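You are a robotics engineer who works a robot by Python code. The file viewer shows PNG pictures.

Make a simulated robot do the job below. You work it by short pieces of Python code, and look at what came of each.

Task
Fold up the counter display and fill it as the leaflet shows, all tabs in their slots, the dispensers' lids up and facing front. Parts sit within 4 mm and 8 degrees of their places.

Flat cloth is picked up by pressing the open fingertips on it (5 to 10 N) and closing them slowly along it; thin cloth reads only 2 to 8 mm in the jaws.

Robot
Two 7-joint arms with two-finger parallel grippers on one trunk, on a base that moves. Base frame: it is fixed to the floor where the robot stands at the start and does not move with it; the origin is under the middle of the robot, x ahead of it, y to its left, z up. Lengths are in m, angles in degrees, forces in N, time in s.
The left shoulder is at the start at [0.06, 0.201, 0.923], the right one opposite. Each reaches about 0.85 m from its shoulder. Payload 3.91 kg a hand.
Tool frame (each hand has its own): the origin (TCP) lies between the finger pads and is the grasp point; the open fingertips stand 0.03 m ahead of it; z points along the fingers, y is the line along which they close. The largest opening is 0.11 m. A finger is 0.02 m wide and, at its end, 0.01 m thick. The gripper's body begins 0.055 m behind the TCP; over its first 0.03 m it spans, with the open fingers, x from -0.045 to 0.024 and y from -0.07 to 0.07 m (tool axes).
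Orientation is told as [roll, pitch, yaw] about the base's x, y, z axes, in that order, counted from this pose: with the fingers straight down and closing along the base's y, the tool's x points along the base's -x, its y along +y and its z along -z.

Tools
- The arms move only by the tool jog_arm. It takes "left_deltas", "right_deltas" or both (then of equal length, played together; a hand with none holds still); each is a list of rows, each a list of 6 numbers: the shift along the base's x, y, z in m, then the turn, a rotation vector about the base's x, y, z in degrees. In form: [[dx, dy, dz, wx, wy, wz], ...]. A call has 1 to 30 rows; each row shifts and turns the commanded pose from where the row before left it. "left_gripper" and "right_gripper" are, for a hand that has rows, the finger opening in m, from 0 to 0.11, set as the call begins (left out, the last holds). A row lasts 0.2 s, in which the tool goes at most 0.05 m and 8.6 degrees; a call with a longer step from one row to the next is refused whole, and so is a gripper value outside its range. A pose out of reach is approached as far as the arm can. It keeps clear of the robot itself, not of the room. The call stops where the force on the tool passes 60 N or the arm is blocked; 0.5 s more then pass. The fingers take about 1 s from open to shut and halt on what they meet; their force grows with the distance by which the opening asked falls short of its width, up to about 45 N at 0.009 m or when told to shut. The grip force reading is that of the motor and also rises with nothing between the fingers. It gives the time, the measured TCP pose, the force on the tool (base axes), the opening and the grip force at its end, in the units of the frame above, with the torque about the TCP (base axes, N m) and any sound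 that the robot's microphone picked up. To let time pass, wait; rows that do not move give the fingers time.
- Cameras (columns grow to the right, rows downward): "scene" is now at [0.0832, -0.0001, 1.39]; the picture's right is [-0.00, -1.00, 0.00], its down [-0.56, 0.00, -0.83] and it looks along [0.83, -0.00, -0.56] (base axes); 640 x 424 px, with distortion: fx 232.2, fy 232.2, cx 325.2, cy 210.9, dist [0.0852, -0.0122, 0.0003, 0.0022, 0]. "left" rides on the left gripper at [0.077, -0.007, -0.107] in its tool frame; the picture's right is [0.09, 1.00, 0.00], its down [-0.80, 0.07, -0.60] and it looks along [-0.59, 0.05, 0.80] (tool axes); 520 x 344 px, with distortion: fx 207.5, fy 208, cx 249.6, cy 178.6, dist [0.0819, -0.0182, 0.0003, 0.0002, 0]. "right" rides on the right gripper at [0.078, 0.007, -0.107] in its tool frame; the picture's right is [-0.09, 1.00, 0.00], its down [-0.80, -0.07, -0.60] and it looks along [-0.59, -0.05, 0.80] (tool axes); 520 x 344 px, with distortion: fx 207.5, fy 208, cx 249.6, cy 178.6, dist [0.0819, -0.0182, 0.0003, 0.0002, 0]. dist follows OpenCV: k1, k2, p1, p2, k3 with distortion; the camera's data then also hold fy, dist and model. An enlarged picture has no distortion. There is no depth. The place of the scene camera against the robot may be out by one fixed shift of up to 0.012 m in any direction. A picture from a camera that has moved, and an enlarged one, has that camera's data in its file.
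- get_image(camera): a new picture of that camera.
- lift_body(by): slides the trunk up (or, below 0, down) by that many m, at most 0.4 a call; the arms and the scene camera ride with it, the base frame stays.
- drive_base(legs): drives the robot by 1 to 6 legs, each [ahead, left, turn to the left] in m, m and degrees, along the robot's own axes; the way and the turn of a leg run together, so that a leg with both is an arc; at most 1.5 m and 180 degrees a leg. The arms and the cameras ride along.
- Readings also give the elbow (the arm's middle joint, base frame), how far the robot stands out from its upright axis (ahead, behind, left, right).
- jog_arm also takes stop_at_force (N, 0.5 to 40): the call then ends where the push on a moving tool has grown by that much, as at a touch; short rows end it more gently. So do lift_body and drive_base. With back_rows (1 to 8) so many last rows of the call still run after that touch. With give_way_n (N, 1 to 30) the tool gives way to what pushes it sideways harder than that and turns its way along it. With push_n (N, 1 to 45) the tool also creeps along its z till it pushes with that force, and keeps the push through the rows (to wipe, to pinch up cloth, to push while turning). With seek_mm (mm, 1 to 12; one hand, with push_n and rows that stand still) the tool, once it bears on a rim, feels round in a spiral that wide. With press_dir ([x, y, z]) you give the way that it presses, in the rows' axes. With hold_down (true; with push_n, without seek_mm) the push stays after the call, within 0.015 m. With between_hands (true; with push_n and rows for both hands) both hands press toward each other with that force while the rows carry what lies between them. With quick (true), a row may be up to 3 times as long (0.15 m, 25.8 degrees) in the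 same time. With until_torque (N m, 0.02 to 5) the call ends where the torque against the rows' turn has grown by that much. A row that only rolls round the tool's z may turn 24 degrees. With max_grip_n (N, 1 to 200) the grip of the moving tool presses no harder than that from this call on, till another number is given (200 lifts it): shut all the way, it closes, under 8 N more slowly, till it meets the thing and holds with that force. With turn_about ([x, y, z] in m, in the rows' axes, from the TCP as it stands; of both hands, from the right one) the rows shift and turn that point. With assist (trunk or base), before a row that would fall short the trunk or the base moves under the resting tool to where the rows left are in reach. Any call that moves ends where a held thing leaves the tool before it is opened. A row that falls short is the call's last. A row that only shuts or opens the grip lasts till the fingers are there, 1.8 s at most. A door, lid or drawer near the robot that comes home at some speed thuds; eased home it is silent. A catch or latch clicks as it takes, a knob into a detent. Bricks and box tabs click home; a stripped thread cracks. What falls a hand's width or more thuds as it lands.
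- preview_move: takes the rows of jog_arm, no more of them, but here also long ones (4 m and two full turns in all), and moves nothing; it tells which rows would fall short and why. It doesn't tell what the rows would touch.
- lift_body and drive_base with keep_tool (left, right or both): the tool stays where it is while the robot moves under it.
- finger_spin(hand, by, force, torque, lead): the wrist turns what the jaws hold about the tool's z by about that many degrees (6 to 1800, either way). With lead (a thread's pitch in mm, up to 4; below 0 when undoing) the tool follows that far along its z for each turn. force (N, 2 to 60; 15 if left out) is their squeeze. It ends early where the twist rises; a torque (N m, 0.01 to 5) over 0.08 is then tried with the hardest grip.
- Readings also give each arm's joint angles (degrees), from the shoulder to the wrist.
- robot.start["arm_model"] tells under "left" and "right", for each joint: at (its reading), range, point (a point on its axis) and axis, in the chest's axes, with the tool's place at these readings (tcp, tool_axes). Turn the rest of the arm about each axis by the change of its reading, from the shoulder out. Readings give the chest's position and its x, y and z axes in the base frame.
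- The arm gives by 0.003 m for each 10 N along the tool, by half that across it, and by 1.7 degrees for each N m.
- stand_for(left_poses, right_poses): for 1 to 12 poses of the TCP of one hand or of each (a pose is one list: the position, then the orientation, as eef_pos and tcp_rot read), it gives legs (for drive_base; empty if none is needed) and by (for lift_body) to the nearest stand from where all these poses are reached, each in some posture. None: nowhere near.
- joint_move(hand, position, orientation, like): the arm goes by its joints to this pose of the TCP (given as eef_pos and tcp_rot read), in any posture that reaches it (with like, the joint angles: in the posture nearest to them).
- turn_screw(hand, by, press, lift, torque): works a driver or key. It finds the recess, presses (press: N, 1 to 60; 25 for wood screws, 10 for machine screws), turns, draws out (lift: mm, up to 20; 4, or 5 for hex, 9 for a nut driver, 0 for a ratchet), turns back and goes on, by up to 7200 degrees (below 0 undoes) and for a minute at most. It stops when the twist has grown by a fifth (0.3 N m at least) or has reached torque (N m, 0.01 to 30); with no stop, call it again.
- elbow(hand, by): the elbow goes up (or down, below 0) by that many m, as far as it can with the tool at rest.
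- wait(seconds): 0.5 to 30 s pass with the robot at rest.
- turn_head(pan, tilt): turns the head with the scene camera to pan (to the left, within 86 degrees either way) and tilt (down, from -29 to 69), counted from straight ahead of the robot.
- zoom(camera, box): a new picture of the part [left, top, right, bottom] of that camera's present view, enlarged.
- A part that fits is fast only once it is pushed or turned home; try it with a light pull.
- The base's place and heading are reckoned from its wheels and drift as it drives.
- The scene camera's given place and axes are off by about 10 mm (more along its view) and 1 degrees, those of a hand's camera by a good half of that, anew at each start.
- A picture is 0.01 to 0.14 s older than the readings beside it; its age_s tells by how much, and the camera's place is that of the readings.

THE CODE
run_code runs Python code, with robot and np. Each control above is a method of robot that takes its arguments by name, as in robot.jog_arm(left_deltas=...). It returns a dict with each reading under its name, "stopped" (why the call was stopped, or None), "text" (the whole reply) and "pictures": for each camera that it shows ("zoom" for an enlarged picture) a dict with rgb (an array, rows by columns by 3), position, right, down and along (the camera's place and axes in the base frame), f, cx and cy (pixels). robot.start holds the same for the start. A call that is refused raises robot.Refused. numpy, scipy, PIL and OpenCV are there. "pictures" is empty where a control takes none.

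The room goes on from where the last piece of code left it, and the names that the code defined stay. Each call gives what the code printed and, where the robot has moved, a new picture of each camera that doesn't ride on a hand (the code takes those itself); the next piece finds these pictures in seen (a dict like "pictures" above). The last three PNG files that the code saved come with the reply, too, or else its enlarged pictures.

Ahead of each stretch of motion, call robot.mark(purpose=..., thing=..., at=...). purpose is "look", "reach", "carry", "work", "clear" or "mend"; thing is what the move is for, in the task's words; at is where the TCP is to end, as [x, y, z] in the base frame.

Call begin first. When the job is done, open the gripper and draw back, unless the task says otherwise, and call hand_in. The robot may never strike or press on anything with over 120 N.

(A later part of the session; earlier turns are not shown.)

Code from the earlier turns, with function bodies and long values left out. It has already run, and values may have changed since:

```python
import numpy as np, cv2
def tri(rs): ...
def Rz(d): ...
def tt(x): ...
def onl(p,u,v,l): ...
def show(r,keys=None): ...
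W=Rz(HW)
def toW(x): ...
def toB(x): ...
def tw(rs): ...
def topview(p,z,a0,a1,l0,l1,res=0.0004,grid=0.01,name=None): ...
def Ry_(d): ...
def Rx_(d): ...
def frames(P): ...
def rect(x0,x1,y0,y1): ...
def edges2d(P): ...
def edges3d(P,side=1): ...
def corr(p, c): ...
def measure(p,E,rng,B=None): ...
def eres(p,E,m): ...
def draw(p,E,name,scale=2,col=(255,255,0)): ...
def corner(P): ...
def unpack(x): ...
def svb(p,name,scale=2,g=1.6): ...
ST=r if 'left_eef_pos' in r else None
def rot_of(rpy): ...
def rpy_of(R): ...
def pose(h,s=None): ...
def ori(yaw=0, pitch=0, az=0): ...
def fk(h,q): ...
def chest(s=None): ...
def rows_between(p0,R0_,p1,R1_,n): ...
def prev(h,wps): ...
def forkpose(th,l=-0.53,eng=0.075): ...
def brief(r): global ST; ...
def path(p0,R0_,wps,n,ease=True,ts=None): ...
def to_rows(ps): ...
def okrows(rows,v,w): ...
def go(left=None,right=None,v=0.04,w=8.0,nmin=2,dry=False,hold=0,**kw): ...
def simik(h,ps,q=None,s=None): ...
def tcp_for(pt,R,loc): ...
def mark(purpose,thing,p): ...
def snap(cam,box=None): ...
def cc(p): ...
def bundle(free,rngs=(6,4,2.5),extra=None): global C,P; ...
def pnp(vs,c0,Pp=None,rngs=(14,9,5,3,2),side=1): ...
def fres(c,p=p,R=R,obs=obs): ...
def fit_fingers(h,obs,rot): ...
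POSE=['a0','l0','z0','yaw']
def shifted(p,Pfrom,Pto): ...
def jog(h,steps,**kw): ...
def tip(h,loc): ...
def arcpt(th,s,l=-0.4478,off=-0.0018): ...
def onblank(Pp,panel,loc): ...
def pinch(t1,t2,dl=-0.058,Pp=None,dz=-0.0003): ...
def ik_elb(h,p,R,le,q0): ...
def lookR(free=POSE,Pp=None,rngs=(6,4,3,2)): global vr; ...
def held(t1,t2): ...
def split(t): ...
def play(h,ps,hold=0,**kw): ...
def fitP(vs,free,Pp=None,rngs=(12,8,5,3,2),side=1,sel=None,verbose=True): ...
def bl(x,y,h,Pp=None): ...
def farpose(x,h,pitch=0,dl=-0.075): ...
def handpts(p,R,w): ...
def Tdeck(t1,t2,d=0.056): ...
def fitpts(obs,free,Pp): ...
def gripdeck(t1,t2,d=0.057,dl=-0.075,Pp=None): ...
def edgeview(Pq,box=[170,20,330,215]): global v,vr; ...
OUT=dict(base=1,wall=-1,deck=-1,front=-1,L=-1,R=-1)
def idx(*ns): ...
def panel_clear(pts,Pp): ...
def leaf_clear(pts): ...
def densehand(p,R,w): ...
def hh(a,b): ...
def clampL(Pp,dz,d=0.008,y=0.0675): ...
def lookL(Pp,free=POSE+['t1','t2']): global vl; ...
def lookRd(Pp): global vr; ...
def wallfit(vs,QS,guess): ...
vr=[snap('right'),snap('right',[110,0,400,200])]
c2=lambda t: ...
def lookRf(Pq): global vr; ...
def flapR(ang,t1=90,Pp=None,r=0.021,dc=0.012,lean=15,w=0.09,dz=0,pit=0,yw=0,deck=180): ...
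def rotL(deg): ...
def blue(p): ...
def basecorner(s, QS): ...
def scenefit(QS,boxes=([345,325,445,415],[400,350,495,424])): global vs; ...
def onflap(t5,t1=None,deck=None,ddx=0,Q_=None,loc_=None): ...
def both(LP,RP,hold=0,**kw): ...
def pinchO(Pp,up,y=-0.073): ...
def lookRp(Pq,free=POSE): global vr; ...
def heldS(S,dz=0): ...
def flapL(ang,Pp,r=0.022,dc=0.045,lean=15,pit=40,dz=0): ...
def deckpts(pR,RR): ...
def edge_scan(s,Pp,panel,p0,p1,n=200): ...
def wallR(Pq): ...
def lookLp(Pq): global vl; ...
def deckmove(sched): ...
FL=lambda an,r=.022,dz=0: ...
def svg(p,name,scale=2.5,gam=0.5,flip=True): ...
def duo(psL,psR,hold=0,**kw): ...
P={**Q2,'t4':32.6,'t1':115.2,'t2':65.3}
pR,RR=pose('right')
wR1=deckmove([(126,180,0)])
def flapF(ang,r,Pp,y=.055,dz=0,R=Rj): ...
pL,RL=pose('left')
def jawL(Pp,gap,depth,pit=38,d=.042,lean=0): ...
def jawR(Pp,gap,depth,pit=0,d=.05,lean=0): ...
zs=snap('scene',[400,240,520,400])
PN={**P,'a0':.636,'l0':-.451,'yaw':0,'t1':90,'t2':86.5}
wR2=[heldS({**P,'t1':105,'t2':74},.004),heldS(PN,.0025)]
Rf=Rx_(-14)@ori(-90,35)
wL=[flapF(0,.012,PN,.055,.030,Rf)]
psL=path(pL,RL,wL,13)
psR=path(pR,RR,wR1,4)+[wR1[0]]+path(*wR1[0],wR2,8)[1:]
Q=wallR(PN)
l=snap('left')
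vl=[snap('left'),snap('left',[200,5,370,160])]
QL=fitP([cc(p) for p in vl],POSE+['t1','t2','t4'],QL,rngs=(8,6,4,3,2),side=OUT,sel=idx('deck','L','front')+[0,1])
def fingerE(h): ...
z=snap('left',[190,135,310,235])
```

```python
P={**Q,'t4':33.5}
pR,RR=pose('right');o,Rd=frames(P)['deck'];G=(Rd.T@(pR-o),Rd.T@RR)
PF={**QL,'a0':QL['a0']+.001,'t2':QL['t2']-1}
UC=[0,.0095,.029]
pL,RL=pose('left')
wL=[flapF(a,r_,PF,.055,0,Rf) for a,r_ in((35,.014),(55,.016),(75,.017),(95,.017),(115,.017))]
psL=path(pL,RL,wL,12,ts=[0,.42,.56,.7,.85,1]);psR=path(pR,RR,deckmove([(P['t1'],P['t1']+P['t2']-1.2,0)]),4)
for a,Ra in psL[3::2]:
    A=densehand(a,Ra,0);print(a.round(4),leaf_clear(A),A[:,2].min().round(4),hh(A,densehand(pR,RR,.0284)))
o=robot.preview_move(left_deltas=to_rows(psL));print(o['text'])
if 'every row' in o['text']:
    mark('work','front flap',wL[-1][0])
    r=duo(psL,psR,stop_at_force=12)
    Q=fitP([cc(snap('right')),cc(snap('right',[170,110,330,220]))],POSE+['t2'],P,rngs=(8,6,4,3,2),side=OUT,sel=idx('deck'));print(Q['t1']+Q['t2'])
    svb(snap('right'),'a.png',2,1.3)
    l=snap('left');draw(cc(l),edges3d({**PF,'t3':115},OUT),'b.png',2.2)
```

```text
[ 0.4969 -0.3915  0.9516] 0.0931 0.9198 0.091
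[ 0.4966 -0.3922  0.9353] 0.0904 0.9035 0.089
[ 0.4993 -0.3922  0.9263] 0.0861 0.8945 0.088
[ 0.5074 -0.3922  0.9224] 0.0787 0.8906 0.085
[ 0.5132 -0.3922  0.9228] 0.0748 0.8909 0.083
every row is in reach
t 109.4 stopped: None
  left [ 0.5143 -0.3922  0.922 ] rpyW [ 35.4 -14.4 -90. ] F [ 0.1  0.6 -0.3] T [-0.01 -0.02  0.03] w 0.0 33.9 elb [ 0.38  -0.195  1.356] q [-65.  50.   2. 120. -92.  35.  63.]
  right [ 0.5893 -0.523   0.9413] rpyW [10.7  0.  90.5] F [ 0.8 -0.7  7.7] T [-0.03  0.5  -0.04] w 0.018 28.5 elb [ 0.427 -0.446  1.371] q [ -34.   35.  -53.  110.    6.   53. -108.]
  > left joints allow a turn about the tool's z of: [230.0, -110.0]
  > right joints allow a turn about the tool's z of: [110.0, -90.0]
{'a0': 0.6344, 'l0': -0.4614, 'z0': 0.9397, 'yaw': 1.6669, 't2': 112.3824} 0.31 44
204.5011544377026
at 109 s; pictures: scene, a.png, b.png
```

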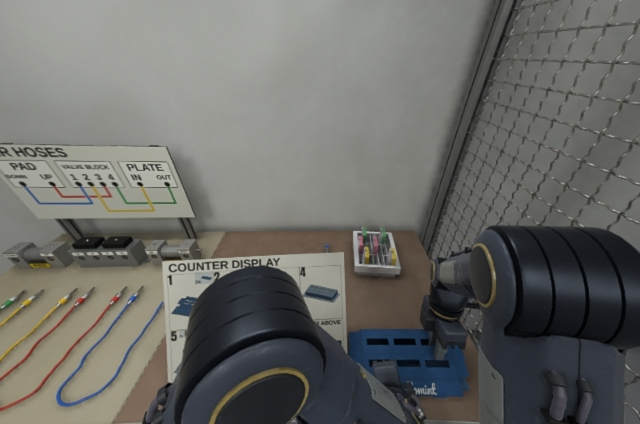

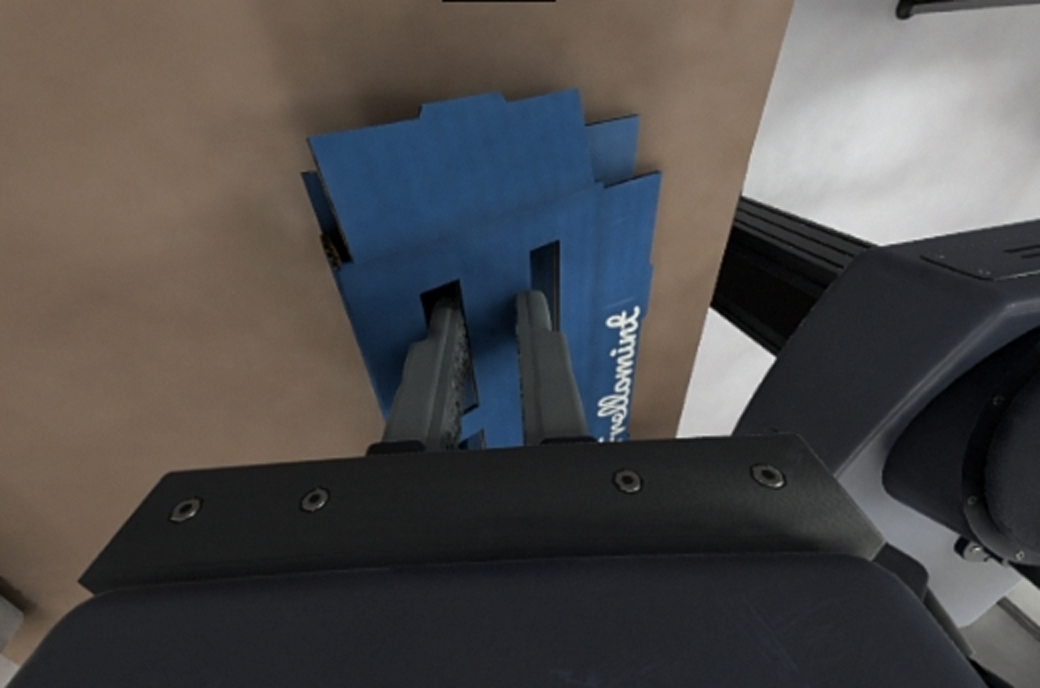

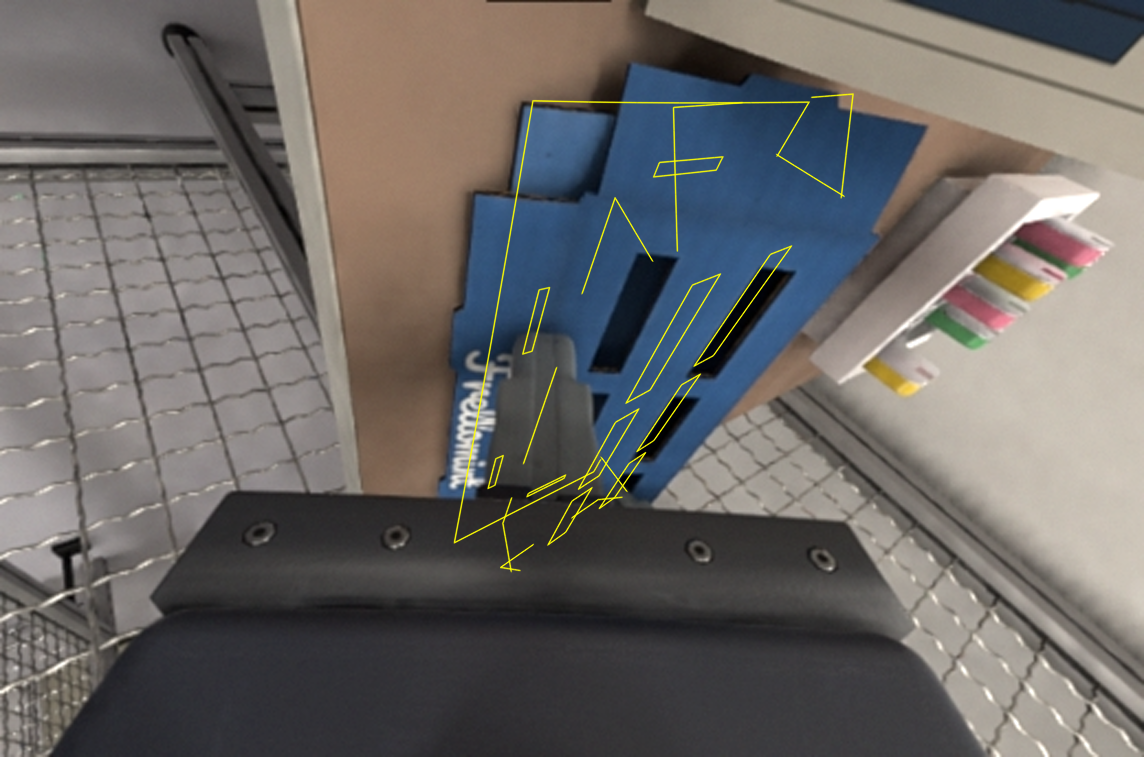

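```python
h=.0015;hd=P['HD']/2;y1=P['hp']+P['HWd']/2;y0=P['hp']-P['HWd']/2
obs=[(l,2.2,'deck',[P['h2']+hd,y1,-h],[640,254]),(l,2.2,'deck',[P['h2']-hd,y1,-h],[674,256]),(l,2.2,'deck',[P['h2']-hd,y0,-h],[614,373]),
(l,2.2,'deck',[P['h1']-hd,y1,-h],[795,270]),(l,2.2,'deck',[P['h1']-hd,y0,-h],[711,378]),
(l,2.2,'front',[P['FH'],P['FW']/2,-h],[474,195]),(l,2.2,'L',[P['SD']/2,P['FH'],-h],[631,63]),(l,2.2,'L',[-P['SD']/2,P['FH'],-h],[926,127]),(l,2.2,'base',[-P['BD'],P['BW']/2,h],[526,104]),(l,2.2,'deck',[0,P['DW']/2,-h],[879,233])]
QL=fitpts(obs,POSE+['t1','t2','t3','t4'],{**P,'t2':105,'t4':5})
vl=[snap('left'),snap('left',[190,15,440,190])]
QL=fitP([cc(p) for p in vl],POSE+['t1','t2','t3','t4'],QL,rngs=(4,3,2),side=OUT,sel=idx('deck','L','front')+[0,1]);print(QL['t1']+QL['t2'])
draw(cc(vl[1]),edges3d(QL,OUT),'a.png',2.2)
vr=[snap('right'),snap('right',[130,30,360,220])]
Q=fitP([cc(p) for p in vr],POSE+['t1','t2','t3','t5'],{**QL,'t5':QL['t4'],'a0':QL['a0']+.003},rngs=(10,8,6,4,3,2),side=OUT,sel=idx('deck','R','front')+[0,2,4]);print(Q['t1']+Q['t2'])
draw(cc(vr[1]),np.r_[edges3d(Q,OUT),fingerE('right')],'b.png',2.2)
zs=snap('scene',[400,300,490,410]);svb(zs,'c.png',2.2,1.5)
```

```text
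{'a0': np.float64(0.6143), 'l0': np.float64(-0.4524), 'z0': np.float64(0.9014), 'yaw': np.float64(-2.3542), 't1': np.float64(85.6313), 't2': np.float64(114.5842), 't3': np.float64(-8.2439), 't4': np.float64(15.9243)} [ -0.3  -0.8   6.6   1.4   0.6   6.7  -2.7  -1.8  -4.4   1.9   0.1  -0.1
   7.9 -15.8  -2.9  -6.4  -0.3  14.2  -9.1   1.7]
{'a0': 0.617, 'l0': -0.4531, 'z0': 0.9047, 'yaw': 0.1932, 't1': 78.6848, 't2': 127.4107, 't3': -7.3816, 't4': 17.6319} 0.2 335
206.09547562037693
{'a0': 0.6198, 'l0': -0.4482, 'z0': 0.9072, 'yaw': 0.5056, 't1': 78.6068, 't2': 128.0676, 't3': -7.0921, 't5': 17.309} 0.16 224
206.6744098588992
at 109 s; pictures: a.png, b.png, c.png
```

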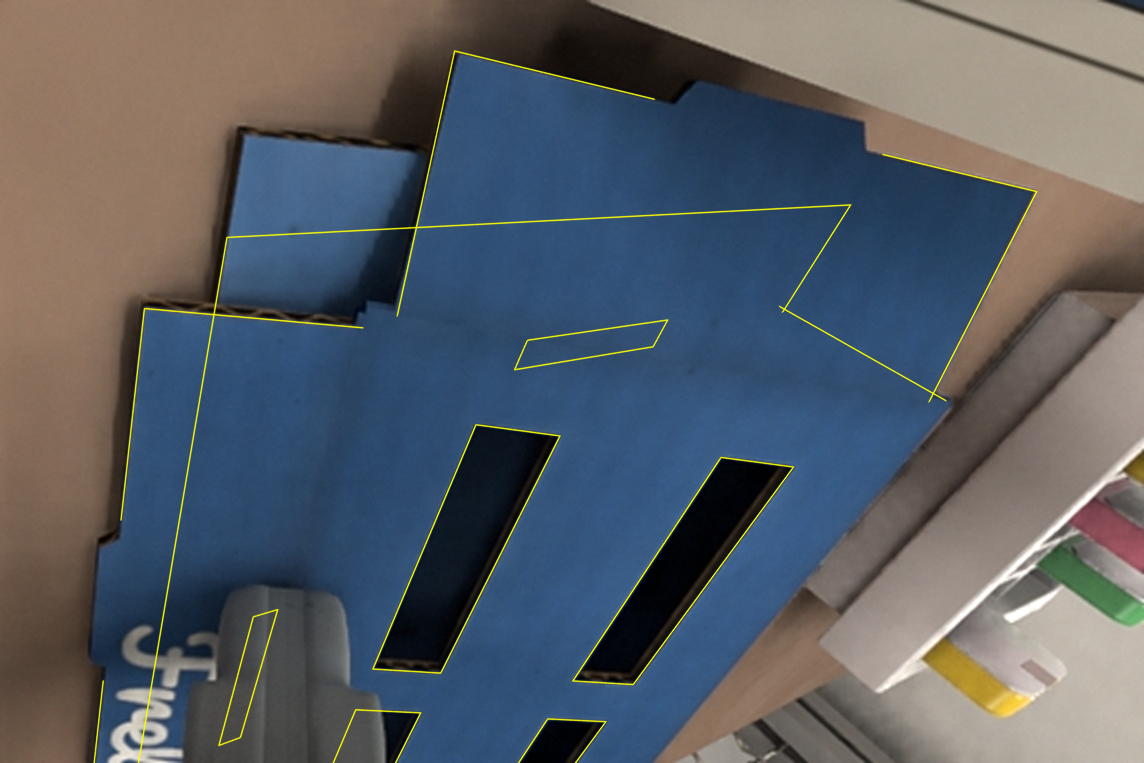

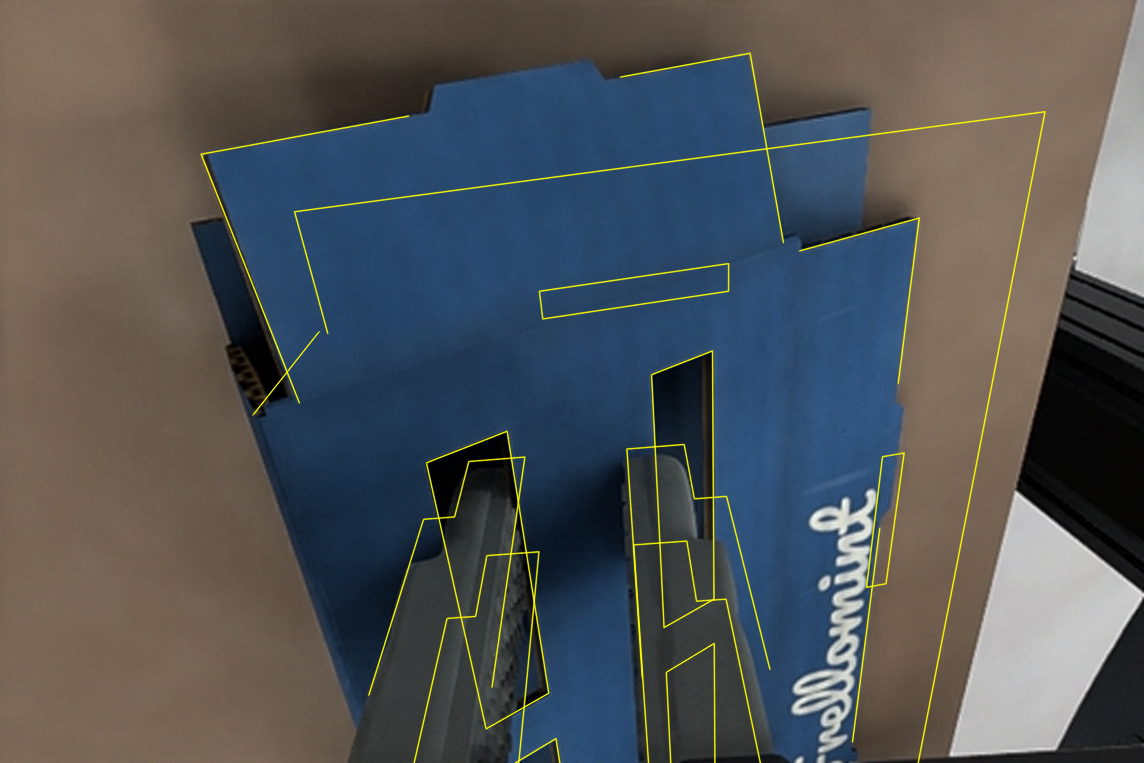

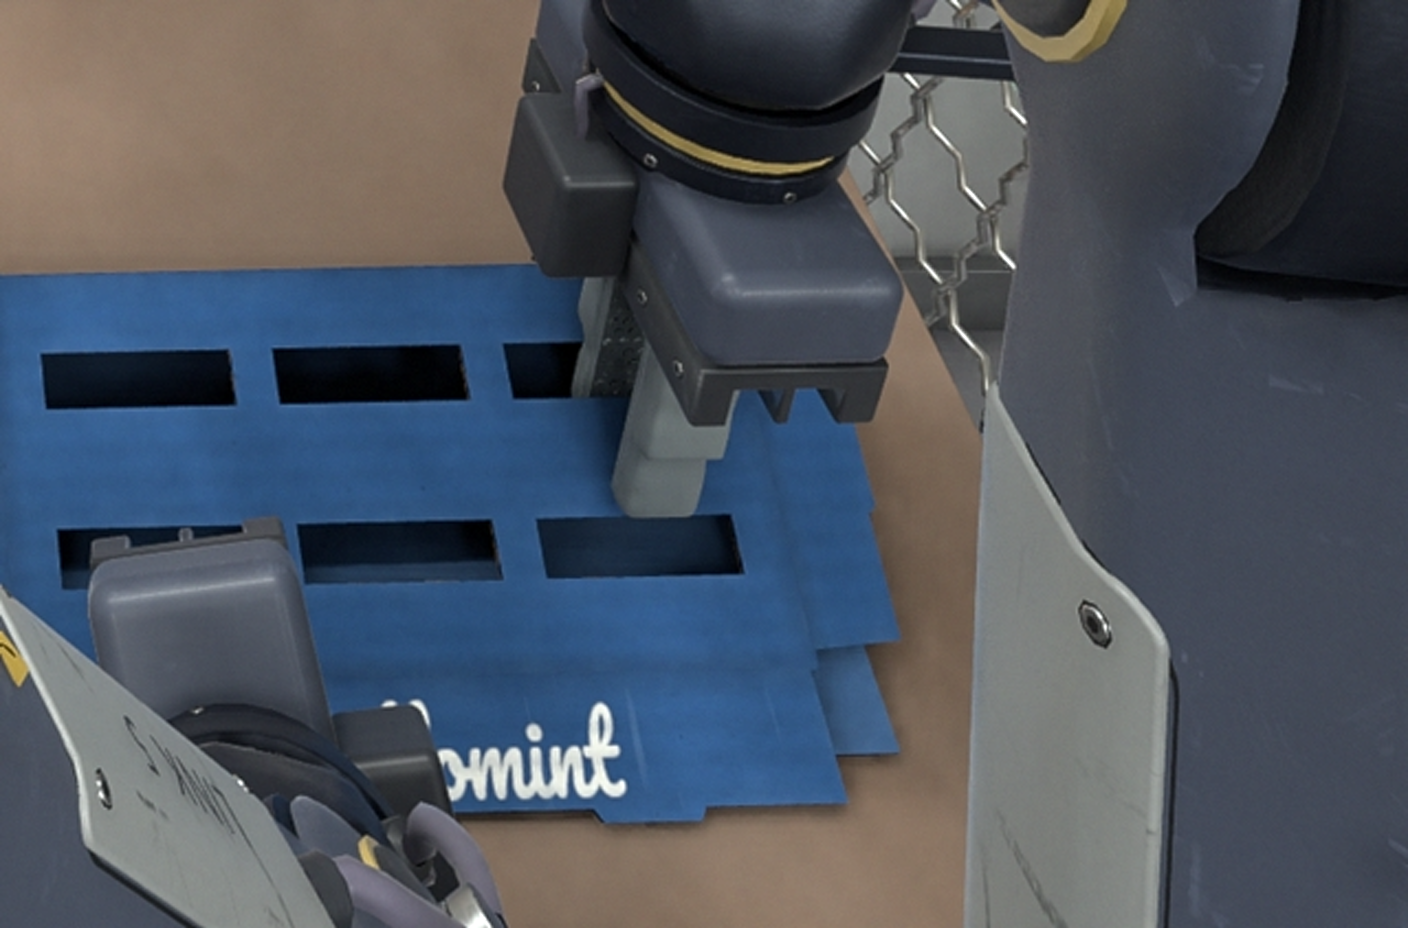

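```python
pL,RL=pose('left');pR,RR=pose('right')
wL=[flapF(0,.025,PF,.05,.02,Rf)]
psL=path(pL,RL,wL,4);psR=[(pR,RR)]*5
mark('mend','deck of the counter display',pR)
r=duo(psL,psR,hold=1,right_gripper=.034,max_grip_n=200)
svb(snap('right'),'a.png',2,1.3)
l=snap('left');draw(cc(l),edges3d(PF,OUT),'b.png',2.2)
```

```text
t 111.5 stopped: None
  left [ 0.485  -0.3968  0.9632] rpyW [ 34.7 -13.9 -90. ] F [-0.5 -0.8 -0.4] T [-0.01 -0.02  0.01] w 0.0 34.2 elb [ 0.358 -0.166  1.377] q [-67.  44.   6. 120. -79.  40.  52.]
  right [ 0.5895 -0.5227  0.9413] rpyW [10.7  0.  90.5] F [-0.3  0.7 -0.7] T [-0.02  0.    0.  ] w 0.0339 0.0 elb [ 0.427 -0.446  1.371] q [ -34.   34.  -53.  110.    6.   53. -108.]
  > left joints allow a turn about the tool's z of: [220.0, -70.0]
  > right joints allow a turn about the tool's z of: [60.0, -90.0]
at 111 s; pictures: scene, a.png, b.png
```

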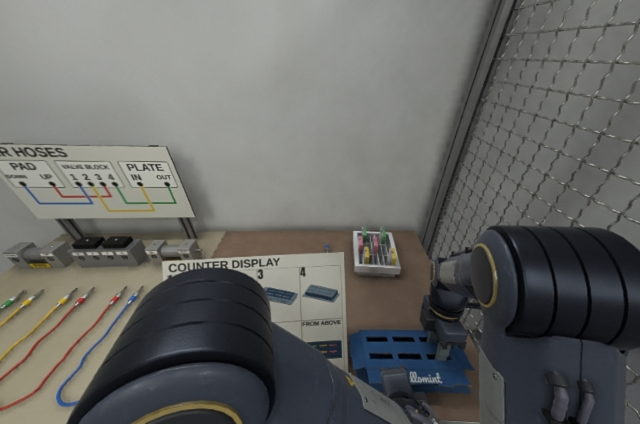

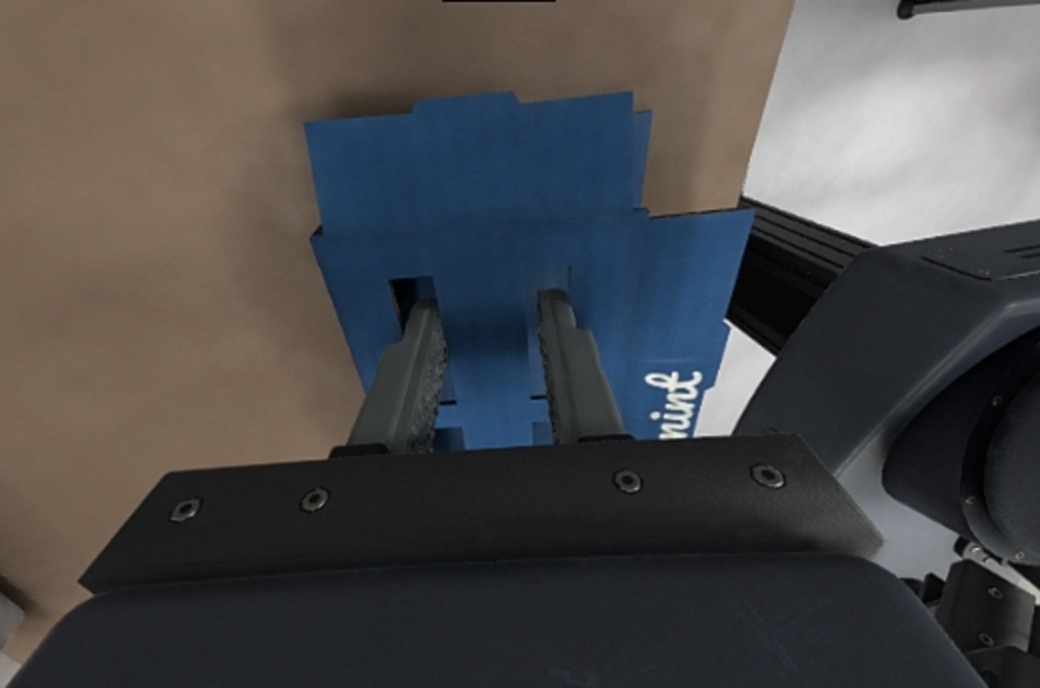

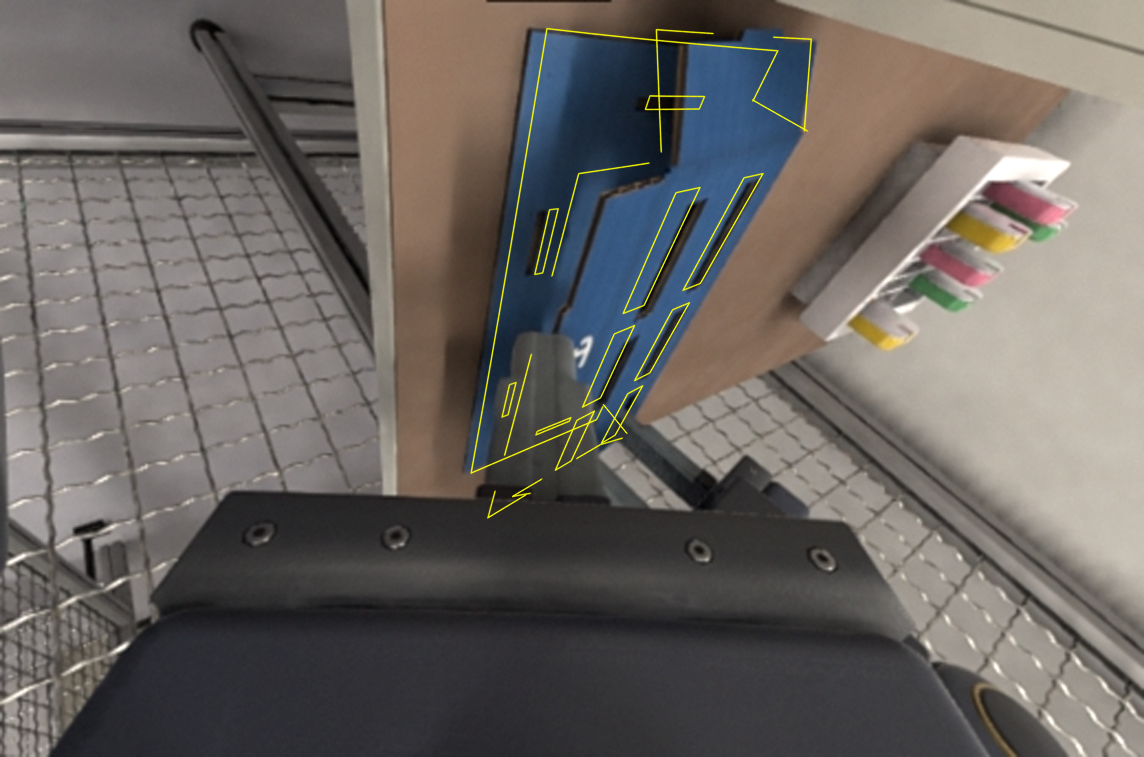

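```python
vr=[snap('right'),snap('right',[130,30,360,220])]
Q=fitP([cc(p) for p in vr],POSE+['t2'],{**P,'t1':87,'t2':86,'a0':.634},rngs=(10,8,6,4,3,2),side=OUT,sel=idx('deck','front'))
Q=fitP([cc(p) for p in vr],POSE+['t1','t2','t3','t5'],Q,rngs=(10,8,6,4,3,2),side=OUT,sel=idx('deck','R','front')+[0,2]);print(Q['t1']+Q['t2'])
draw(cc(vr[1]),np.r_[edges3d(Q,OUT),fingerE('right')],'b.png',2.2)
vl=[snap('left'),snap('left',[215,5,385,160])]
obs=[(l,2.2,'deck',[P['h2']-hd,y1,-h],[705,200]),(l,2.2,'deck',[P['h1']-hd,y1,-h],[763,178]),(l,2.2,'deck',[P['h2']-hd,y0,-h],[651,316]),
(l,2.2,'front',[P['FH'],P['FW']/2,-h],[604,198]),(l,2.2,'L',[P['SD']/2,P['FH'],-h],[688,43]),(l,2.2,'L',[-P['SD']/2,P['FH'],-h],[816,42]),(l,2.2,'base',[-P['BD'],P['BW']/2,h],[532,29]),(l,2.2,'base',[-P['BD'],-P['BW']/2,h],[464,472])]
QL=fitpts(obs,['a0','l0','yaw','t1','t2'],{**Q,'z0':.8828})
QL=fitP([cc(p) for p in vl],POSE+['t1','t2','t3','t4'],QL,rngs=(4,3,2),side=OUT,sel=idx('deck','L','front')+[0,1,5,6,7,8]);print(QL['t1']+QL['t2'])
draw(cc(vl[1]),edges3d(QL,OUT),'a.png',2.2)
print(panel_clear(densehand(*pose('left'),0),QL))
```

```text
{'a0': 0.6359, 'l0': -0.4497, 'z0': 0.8834, 'yaw': -0.012, 't2': 82.7036} 0.11 110
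{'a0': 0.6341, 'l0': -0.4497, 'z0': 0.8833, 'yaw': 0.0589, 't1': 83.8516, 't2': 85.5916, 't3': 0.4816, 't5': 22.3407} 0.16 201
169.44315337421
{'a0': np.float64(0.6291), 'l0': np.float64(-0.4526), 'yaw': np.float64(-0.248), 't1': np.float64(82.0569), 't2': np.float64(87.368)} [  6.7  -3.1   1.9  -0.6   1.4  -2.3   5.4  -1.3 -10.5   1.1  -7.5   0.4
   2.1  -0.2  -0.7   4. ]
{'a0': 0.6294, 'l0': -0.453, 'z0': 0.882, 'yaw': -0.12, 't1': 83.134, 't2': 86.0899, 't3': 0.0927, 't4': 25.5792} 0.23 410
169.22394701780075
('front', 0.0004)
at 111 s; pictures: b.png, a.png
```

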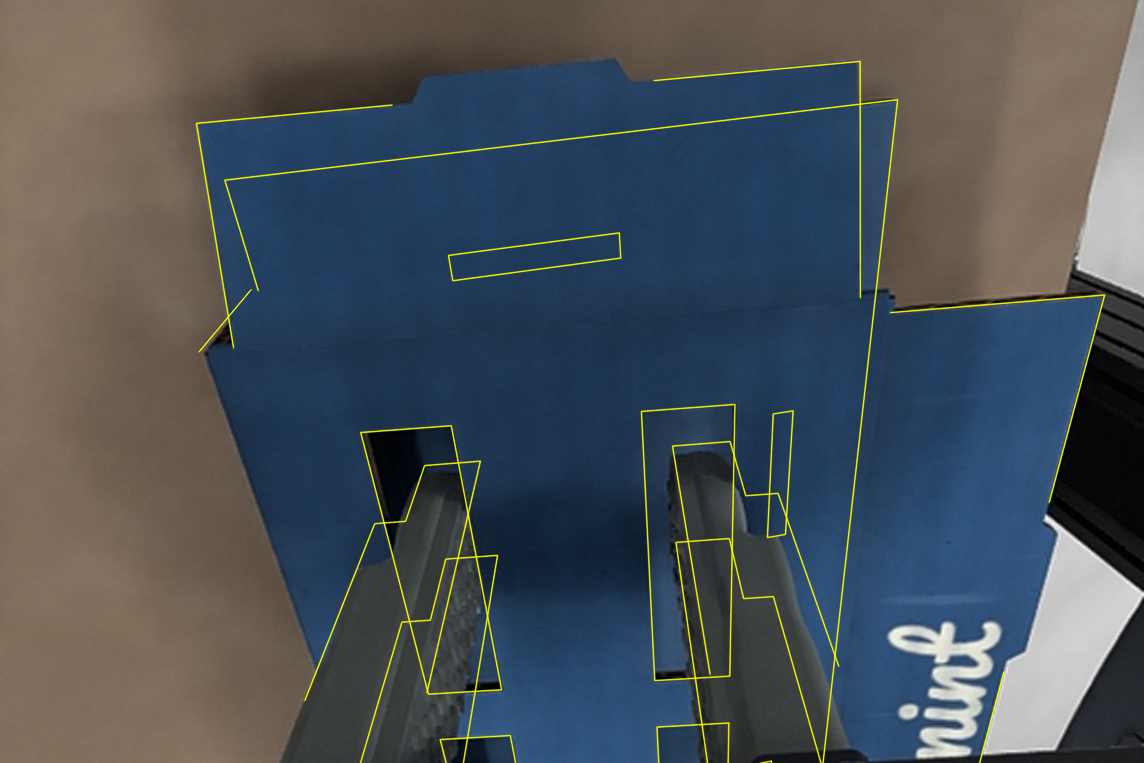

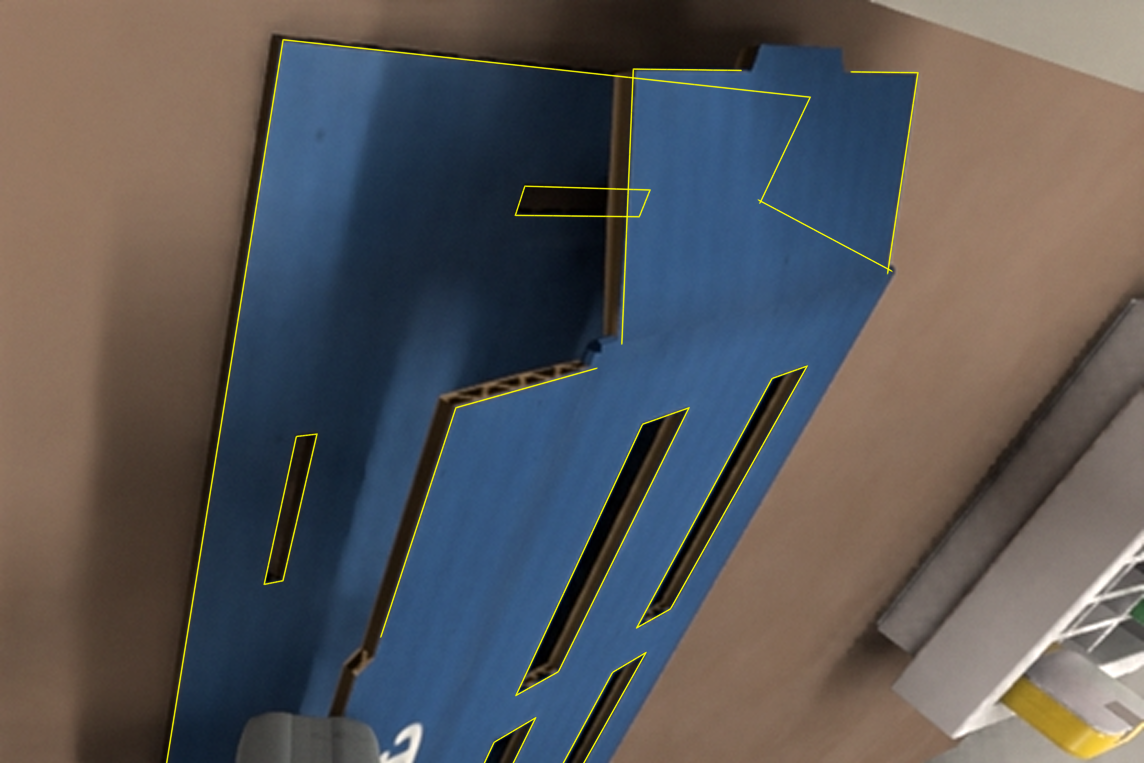

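```python
P={**Q,'t4':QL['t4']}
x,Rd=onblank(P,'deck',[(P['h1']+P['h2'])/2,-.073,0]);Rt=Rz(P['yaw'])@ori(90,-5);print(rpy_of(Rt))
pT=tcp_for(x,Rt,[0,0,.0165]);pR,RR=pose('right');print(pR,pT)
mark('mend','deck of the counter display',pT)
r=duo(None,path(pR,RR,[(pT,Rt)],2))
r=robot.jog_arm(right_deltas=[[0.]*6],right_gripper=.02);brief(r)
def lookR2(Pq,free=['t1','t2'],extra=[0,2]):
    global vr
    vr=[snap('right'),snap('right',[130,30,360,220])]
    Q=fitP([cc(p) for p in vr],POSE+['t2'],Pq,rngs=(10,8,6,4,3,2),side=OUT,sel=idx('deck','R'),verbose=False)
    Q=fitP([cc(p) for p in vr],POSE+free,Q,rngs=(10,8,6,4,3,2),side=OUT,sel=idx('deck','R')+extra);print('deck',round(Q['t1']+Q['t2'],1));return Q
Q=lookR2(P)
draw(cc(vr[1]),edges3d(Q,OUT),'b.png',2)
vl=[snap('left'),snap('left',[215,5,385,160])]
QL=fitP([cc(p) for p in vl],POSE+['t1','t2','t3','t4'],QL,rngs=(12,8,6,4,3,2),side=OUT,sel=idx('deck','L','front')+[0,1,5,6,7,8]);print(QL['t1']+QL['t2'])
draw(cc(vl[1]),edges3d(QL,OUT),'a.png',2)
```

```text
[ 5.      0.     90.0589]
[ 0.5895 -0.5227  0.9413] [ 0.5908 -0.5228  0.9388]
t 112.3 stopped: None
  left [ 0.4848 -0.3968  0.9633] rpyW [ 34.7 -13.9 -90. ] F [-0.3 -0.1 -0.1] T [0.01 0.02 0.  ] w 0.0 33.8 elb [ 0.358 -0.166  1.377] q [-67.  44.   6. 120. -79.  40.  52.]
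  right [ 0.5912 -0.5249  0.9351] rpyW [ 4.  -0.1 90. ] F [-0.2 -0.3 -0.8] T [-0.03  0.04  0.  ] w 0.0339 0.2 elb [ 0.415 -0.454  1.379] q [ -34.   31.  -54.  115.    6.   44. -108.]
  > right joints allow a turn about the tool's z of: [70.0, -90.0]
t 113.2 stopped: None
  left [ 0.4848 -0.3966  0.9634] rpyW [ 34.7 -13.9 -90. ] F [ 0.  -1.3  0.1] T [-0.02  0.    0.01] w 0.0 34.2 elb [ 0.358 -0.166  1.377] q [-67.  44.   6. 120. -79.  40.  52.]
  right [ 0.5911 -0.5247  0.9353] rpyW [ 4.1 -0.2 90. ] F [-0.2  0.8 -1.2] T [-0.06 -0.01  0.02] w 0.0279 36.4 elb [ 0.415 -0.454  1.379] q [ -34.   31.  -54.  115.    6.   44. -108.]
  > left_mean force: [0.04, 0.05, -0.02]
  > right_mean force: [-0.04, -0.15, -0.09]
  > right joints allow a turn about the tool's z of: [70.0, -90.0]
{'a0': 0.6335, 'l0': -0.4512, 'z0': 0.8818, 'yaw': 0.0081, 't1': 82.3383, 't2': 86.6229} 0.13 153
deck 169.0
{'a0': 0.6302, 'l0': -0.4531, 'z0': 0.8821, 'yaw': -0.3278, 't1': 82.2176, 't2': 86.3835, 't3': 5.6128, 't4': 25.6377} 0.25 405
168.6011334128612
at 113 s; pictures: scene, b.png, a.png
```

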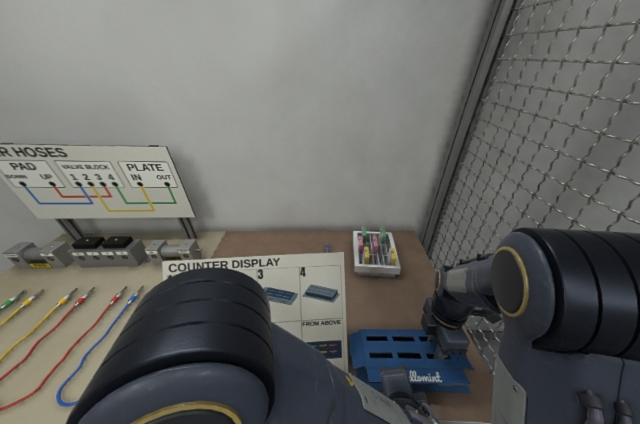

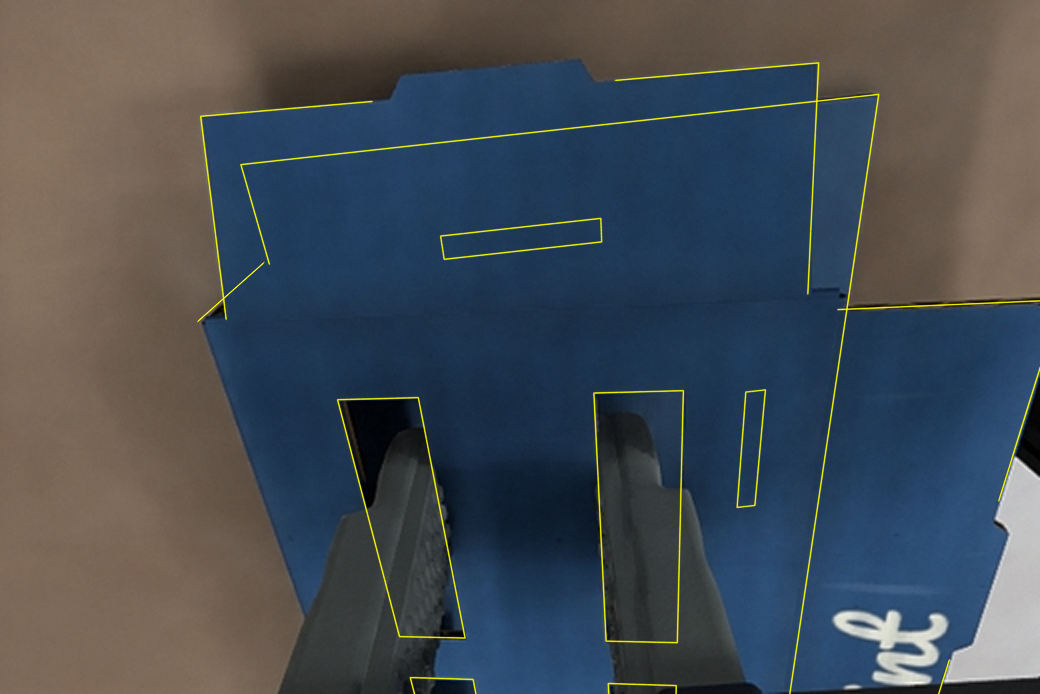

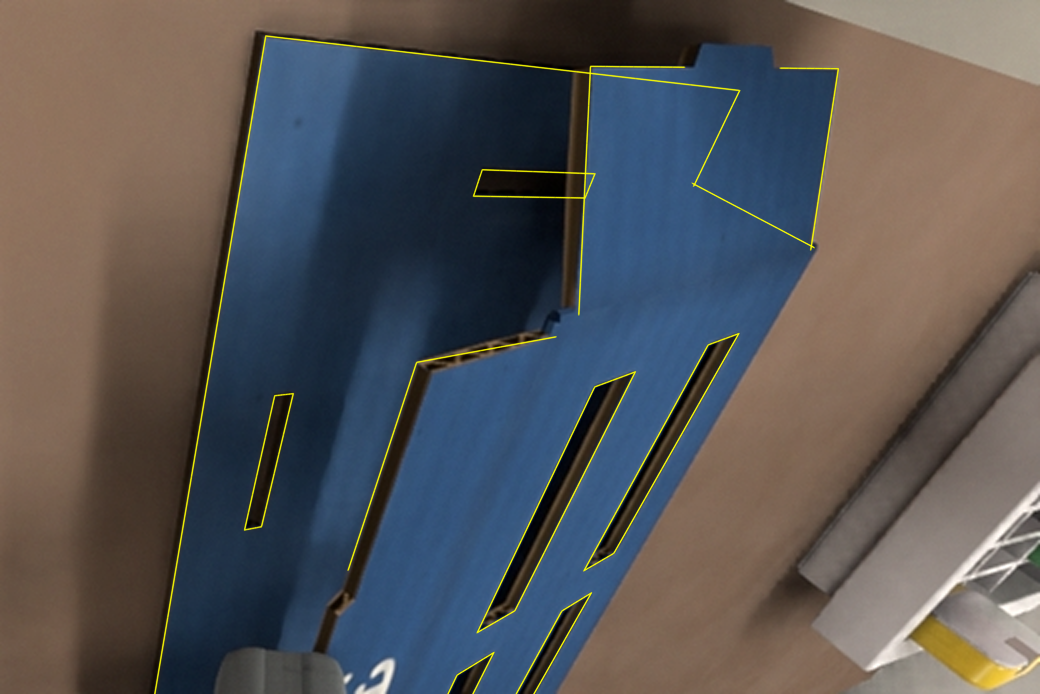

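```python
P={**Q,'t4':25.6};PF={**QL,'a0':QL['a0']+.0015,'t3':0}
pL,RL=pose('left')
wL=[flapF(a,r_,PF,.05,dz,Rf) for a,r_,dz in((5,.025,.004),(25,.025,.002),(45,.025,0),(60,.025,0))]
psL=path(pL,RL,wL,7)
mark('work','front flap',wL[-1][0])
r=duo(psL,None,hold=2)
Q=lookR2(P)
def lookL2(Pq,box,free=['t1','t2'],sel=None,name='a.png'):
    global vl
    vl=[snap('left'),snap('left',box)]
    QL=fitP([cc(p) for p in vl],POSE+free,Pq,rngs=(8,6,4,3,2),side=OUT,sel=sel or idx('deck','L')+[0,1]);print('deck',round(QL['t1']+QL['t2'],1))
    draw(cc(vl[1]),edges3d(QL,OUT),name,2.2);return QL
QL=lookL2({**QL,'t3':60},[200,5,420,190])
```

```text
t 115.3 stopped: None
  left [ 0.4935 -0.3982  0.9323] rpyW [ 34.8 -13.5 -89.4] F [-9.   5.8  3.4] T [0.16 0.1  0.12] w 0.0 33.9 elb [ 0.368 -0.194  1.365] q [-67.  49.   4. 119. -85.  38.  59.]
  right [ 0.5942 -0.5258  0.9369] rpyW [ 2.5  0.2 88.7] F [ 7.8 -4.2 -0.4] T [ 0.07 -0.62 -0.59] w 0.0278 36.8 elb [ 0.41  -0.457  1.377] q [ -35.   31.  -54.  115.    7.   43. -107.]
  > left_mean force: [-11.25, 1.18, 3.2]
  > right_mean force: [10.58, -0.75, -0.34]
  > left joints allow a turn about the tool's z of: [230.0, -120.0]
{'a0': 0.6354, 'l0': -0.4548, 'z0': 0.8944, 'yaw': -1.8498, 't1': 69.5029, 't2': 108.8591} 0.22 181
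deck 178.4
{'a0': 0.6338, 'l0': -0.4564, 'z0': 0.882, 'yaw': -1.1127, 't1': 77.0065, 't2': 95.1142} 0.73 221
deck 172.1
at 115 s; pictures: scene, a.png
```

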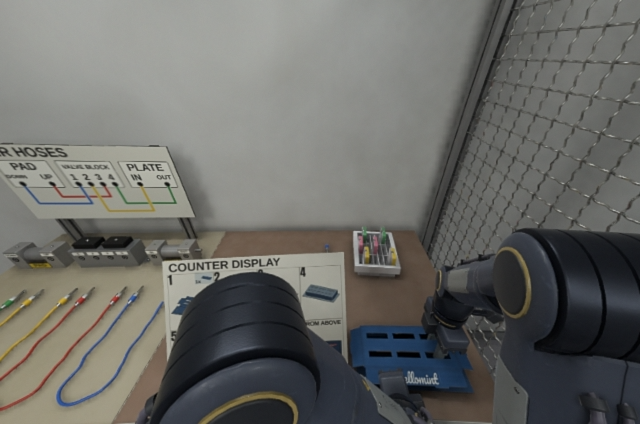

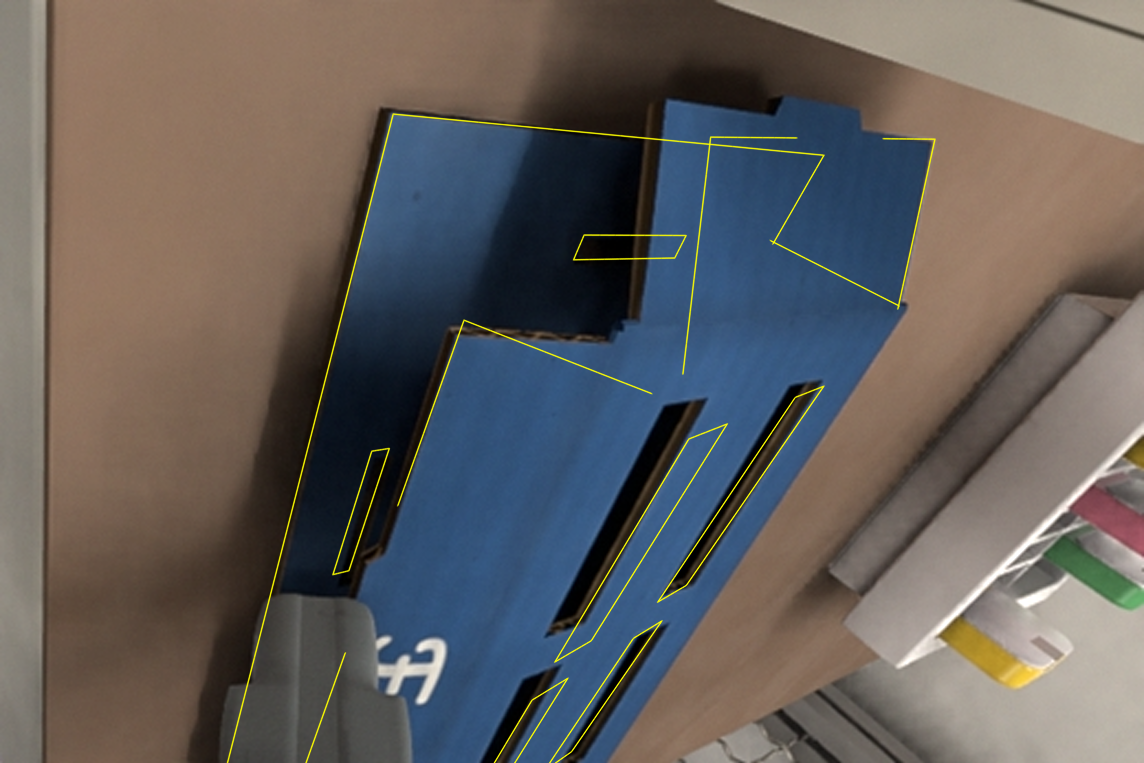

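```python
z=vl[1]
obs=[(z,2.2,'deck',[P['h2']+hd,y1,-h],[668,405]),(z,2.2,'deck',[P['h2']-hd,y1,-h],[706,398]),(z,2.2,'deck',[P['h2']+hd,y0,-h],[545,637]),(z,2.2,'deck',[P['h1']-hd,y1,-h],[822,380]),(z,2.2,'deck',[P['h1']+hd,y1,-h],[792,386]),
(z,2.2,'front',[P['FH'],P['FW']/2,-h],[459,333]),(z,2.2,'L',[P['SD']/2,P['FH'],-h],[666,100]),(z,2.2,'L',[-P['SD']/2,P['FH'],-h],[936,139])]
QL=fitpts(obs,POSE+['t2','t3'],{**QL,'t1':90,'t2':88,'t3':25})
QL=fitP([cc(p) for p in vl],POSE+['t2','t3','t4'],QL,rngs=(2,2),side=OUT,sel=idx('deck','L','front'));print(QL['t1']+QL['t2'])
draw(cc(z),np.r_[edges3d(QL,OUT),fingerE('left')],'a.png',2.2)
svb(snap('left',[225,130,295,180]),'b.png',2,1.6)
svb(vr[0],'c.png',2,1.4)
pL,RL=pose('left')
for y in(.04,.05,.06):
  print([(RL.T@(onblank(QL,'front',[.0332,y,s])[0]-pL)).round(4) for s in(-h,h)])
hp_=onblank(QL,'front',[0,.05,0])[0];tp_=onblank(QL,'front',[.0332,.05,-h])[0];print(hp_,tp_,np.cross(tp_-hp_,-toW(ST['left_mean force'])),toW(ST['left_mean force']),toW(ST['right_mean force']))
```

```text
{'a0': np.float64(0.6441), 'l0': np.float64(-0.4568), 'z0': np.float64(0.8804), 'yaw': np.float64(-1.6122), 't2': np.float64(88.1608), 't3': np.float64(16.0292)} [-4.1  1.6  2.1  0.5 -8.  -6.7 -0.5 -2.4 -4.2 -2.2 -3.   2.7  9.4  3.2
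  4.8 -0.2]
{'a0': 0.6412, 'l0': -0.4557, 'z0': 0.8827, 'yaw': -1.9886, 't2': 88.4458, 't3': 13.3745, 't4': 32.5419} 0.82 283
178.44577543060154
[array([-0.0075, -0.0007,  0.0292]), array([-0.0069, -0.0018,  0.0319])]
[array([0.0022, 0.001 , 0.0275]), array([ 0.0028, -0.0001,  0.0302])]
[array([0.0119, 0.0027, 0.0259]), array([0.0125, 0.0016, 0.0286])]
[ 0.5428 -0.4022  0.9157] [ 0.51   -0.4011  0.9104] [-0.0399 -0.1531  0.2128] [-9.0354  6.8056  3.2   ] [ 8.6826 -6.092  -0.34  ]
at 115 s; pictures: a.png, b.png, c.png
```

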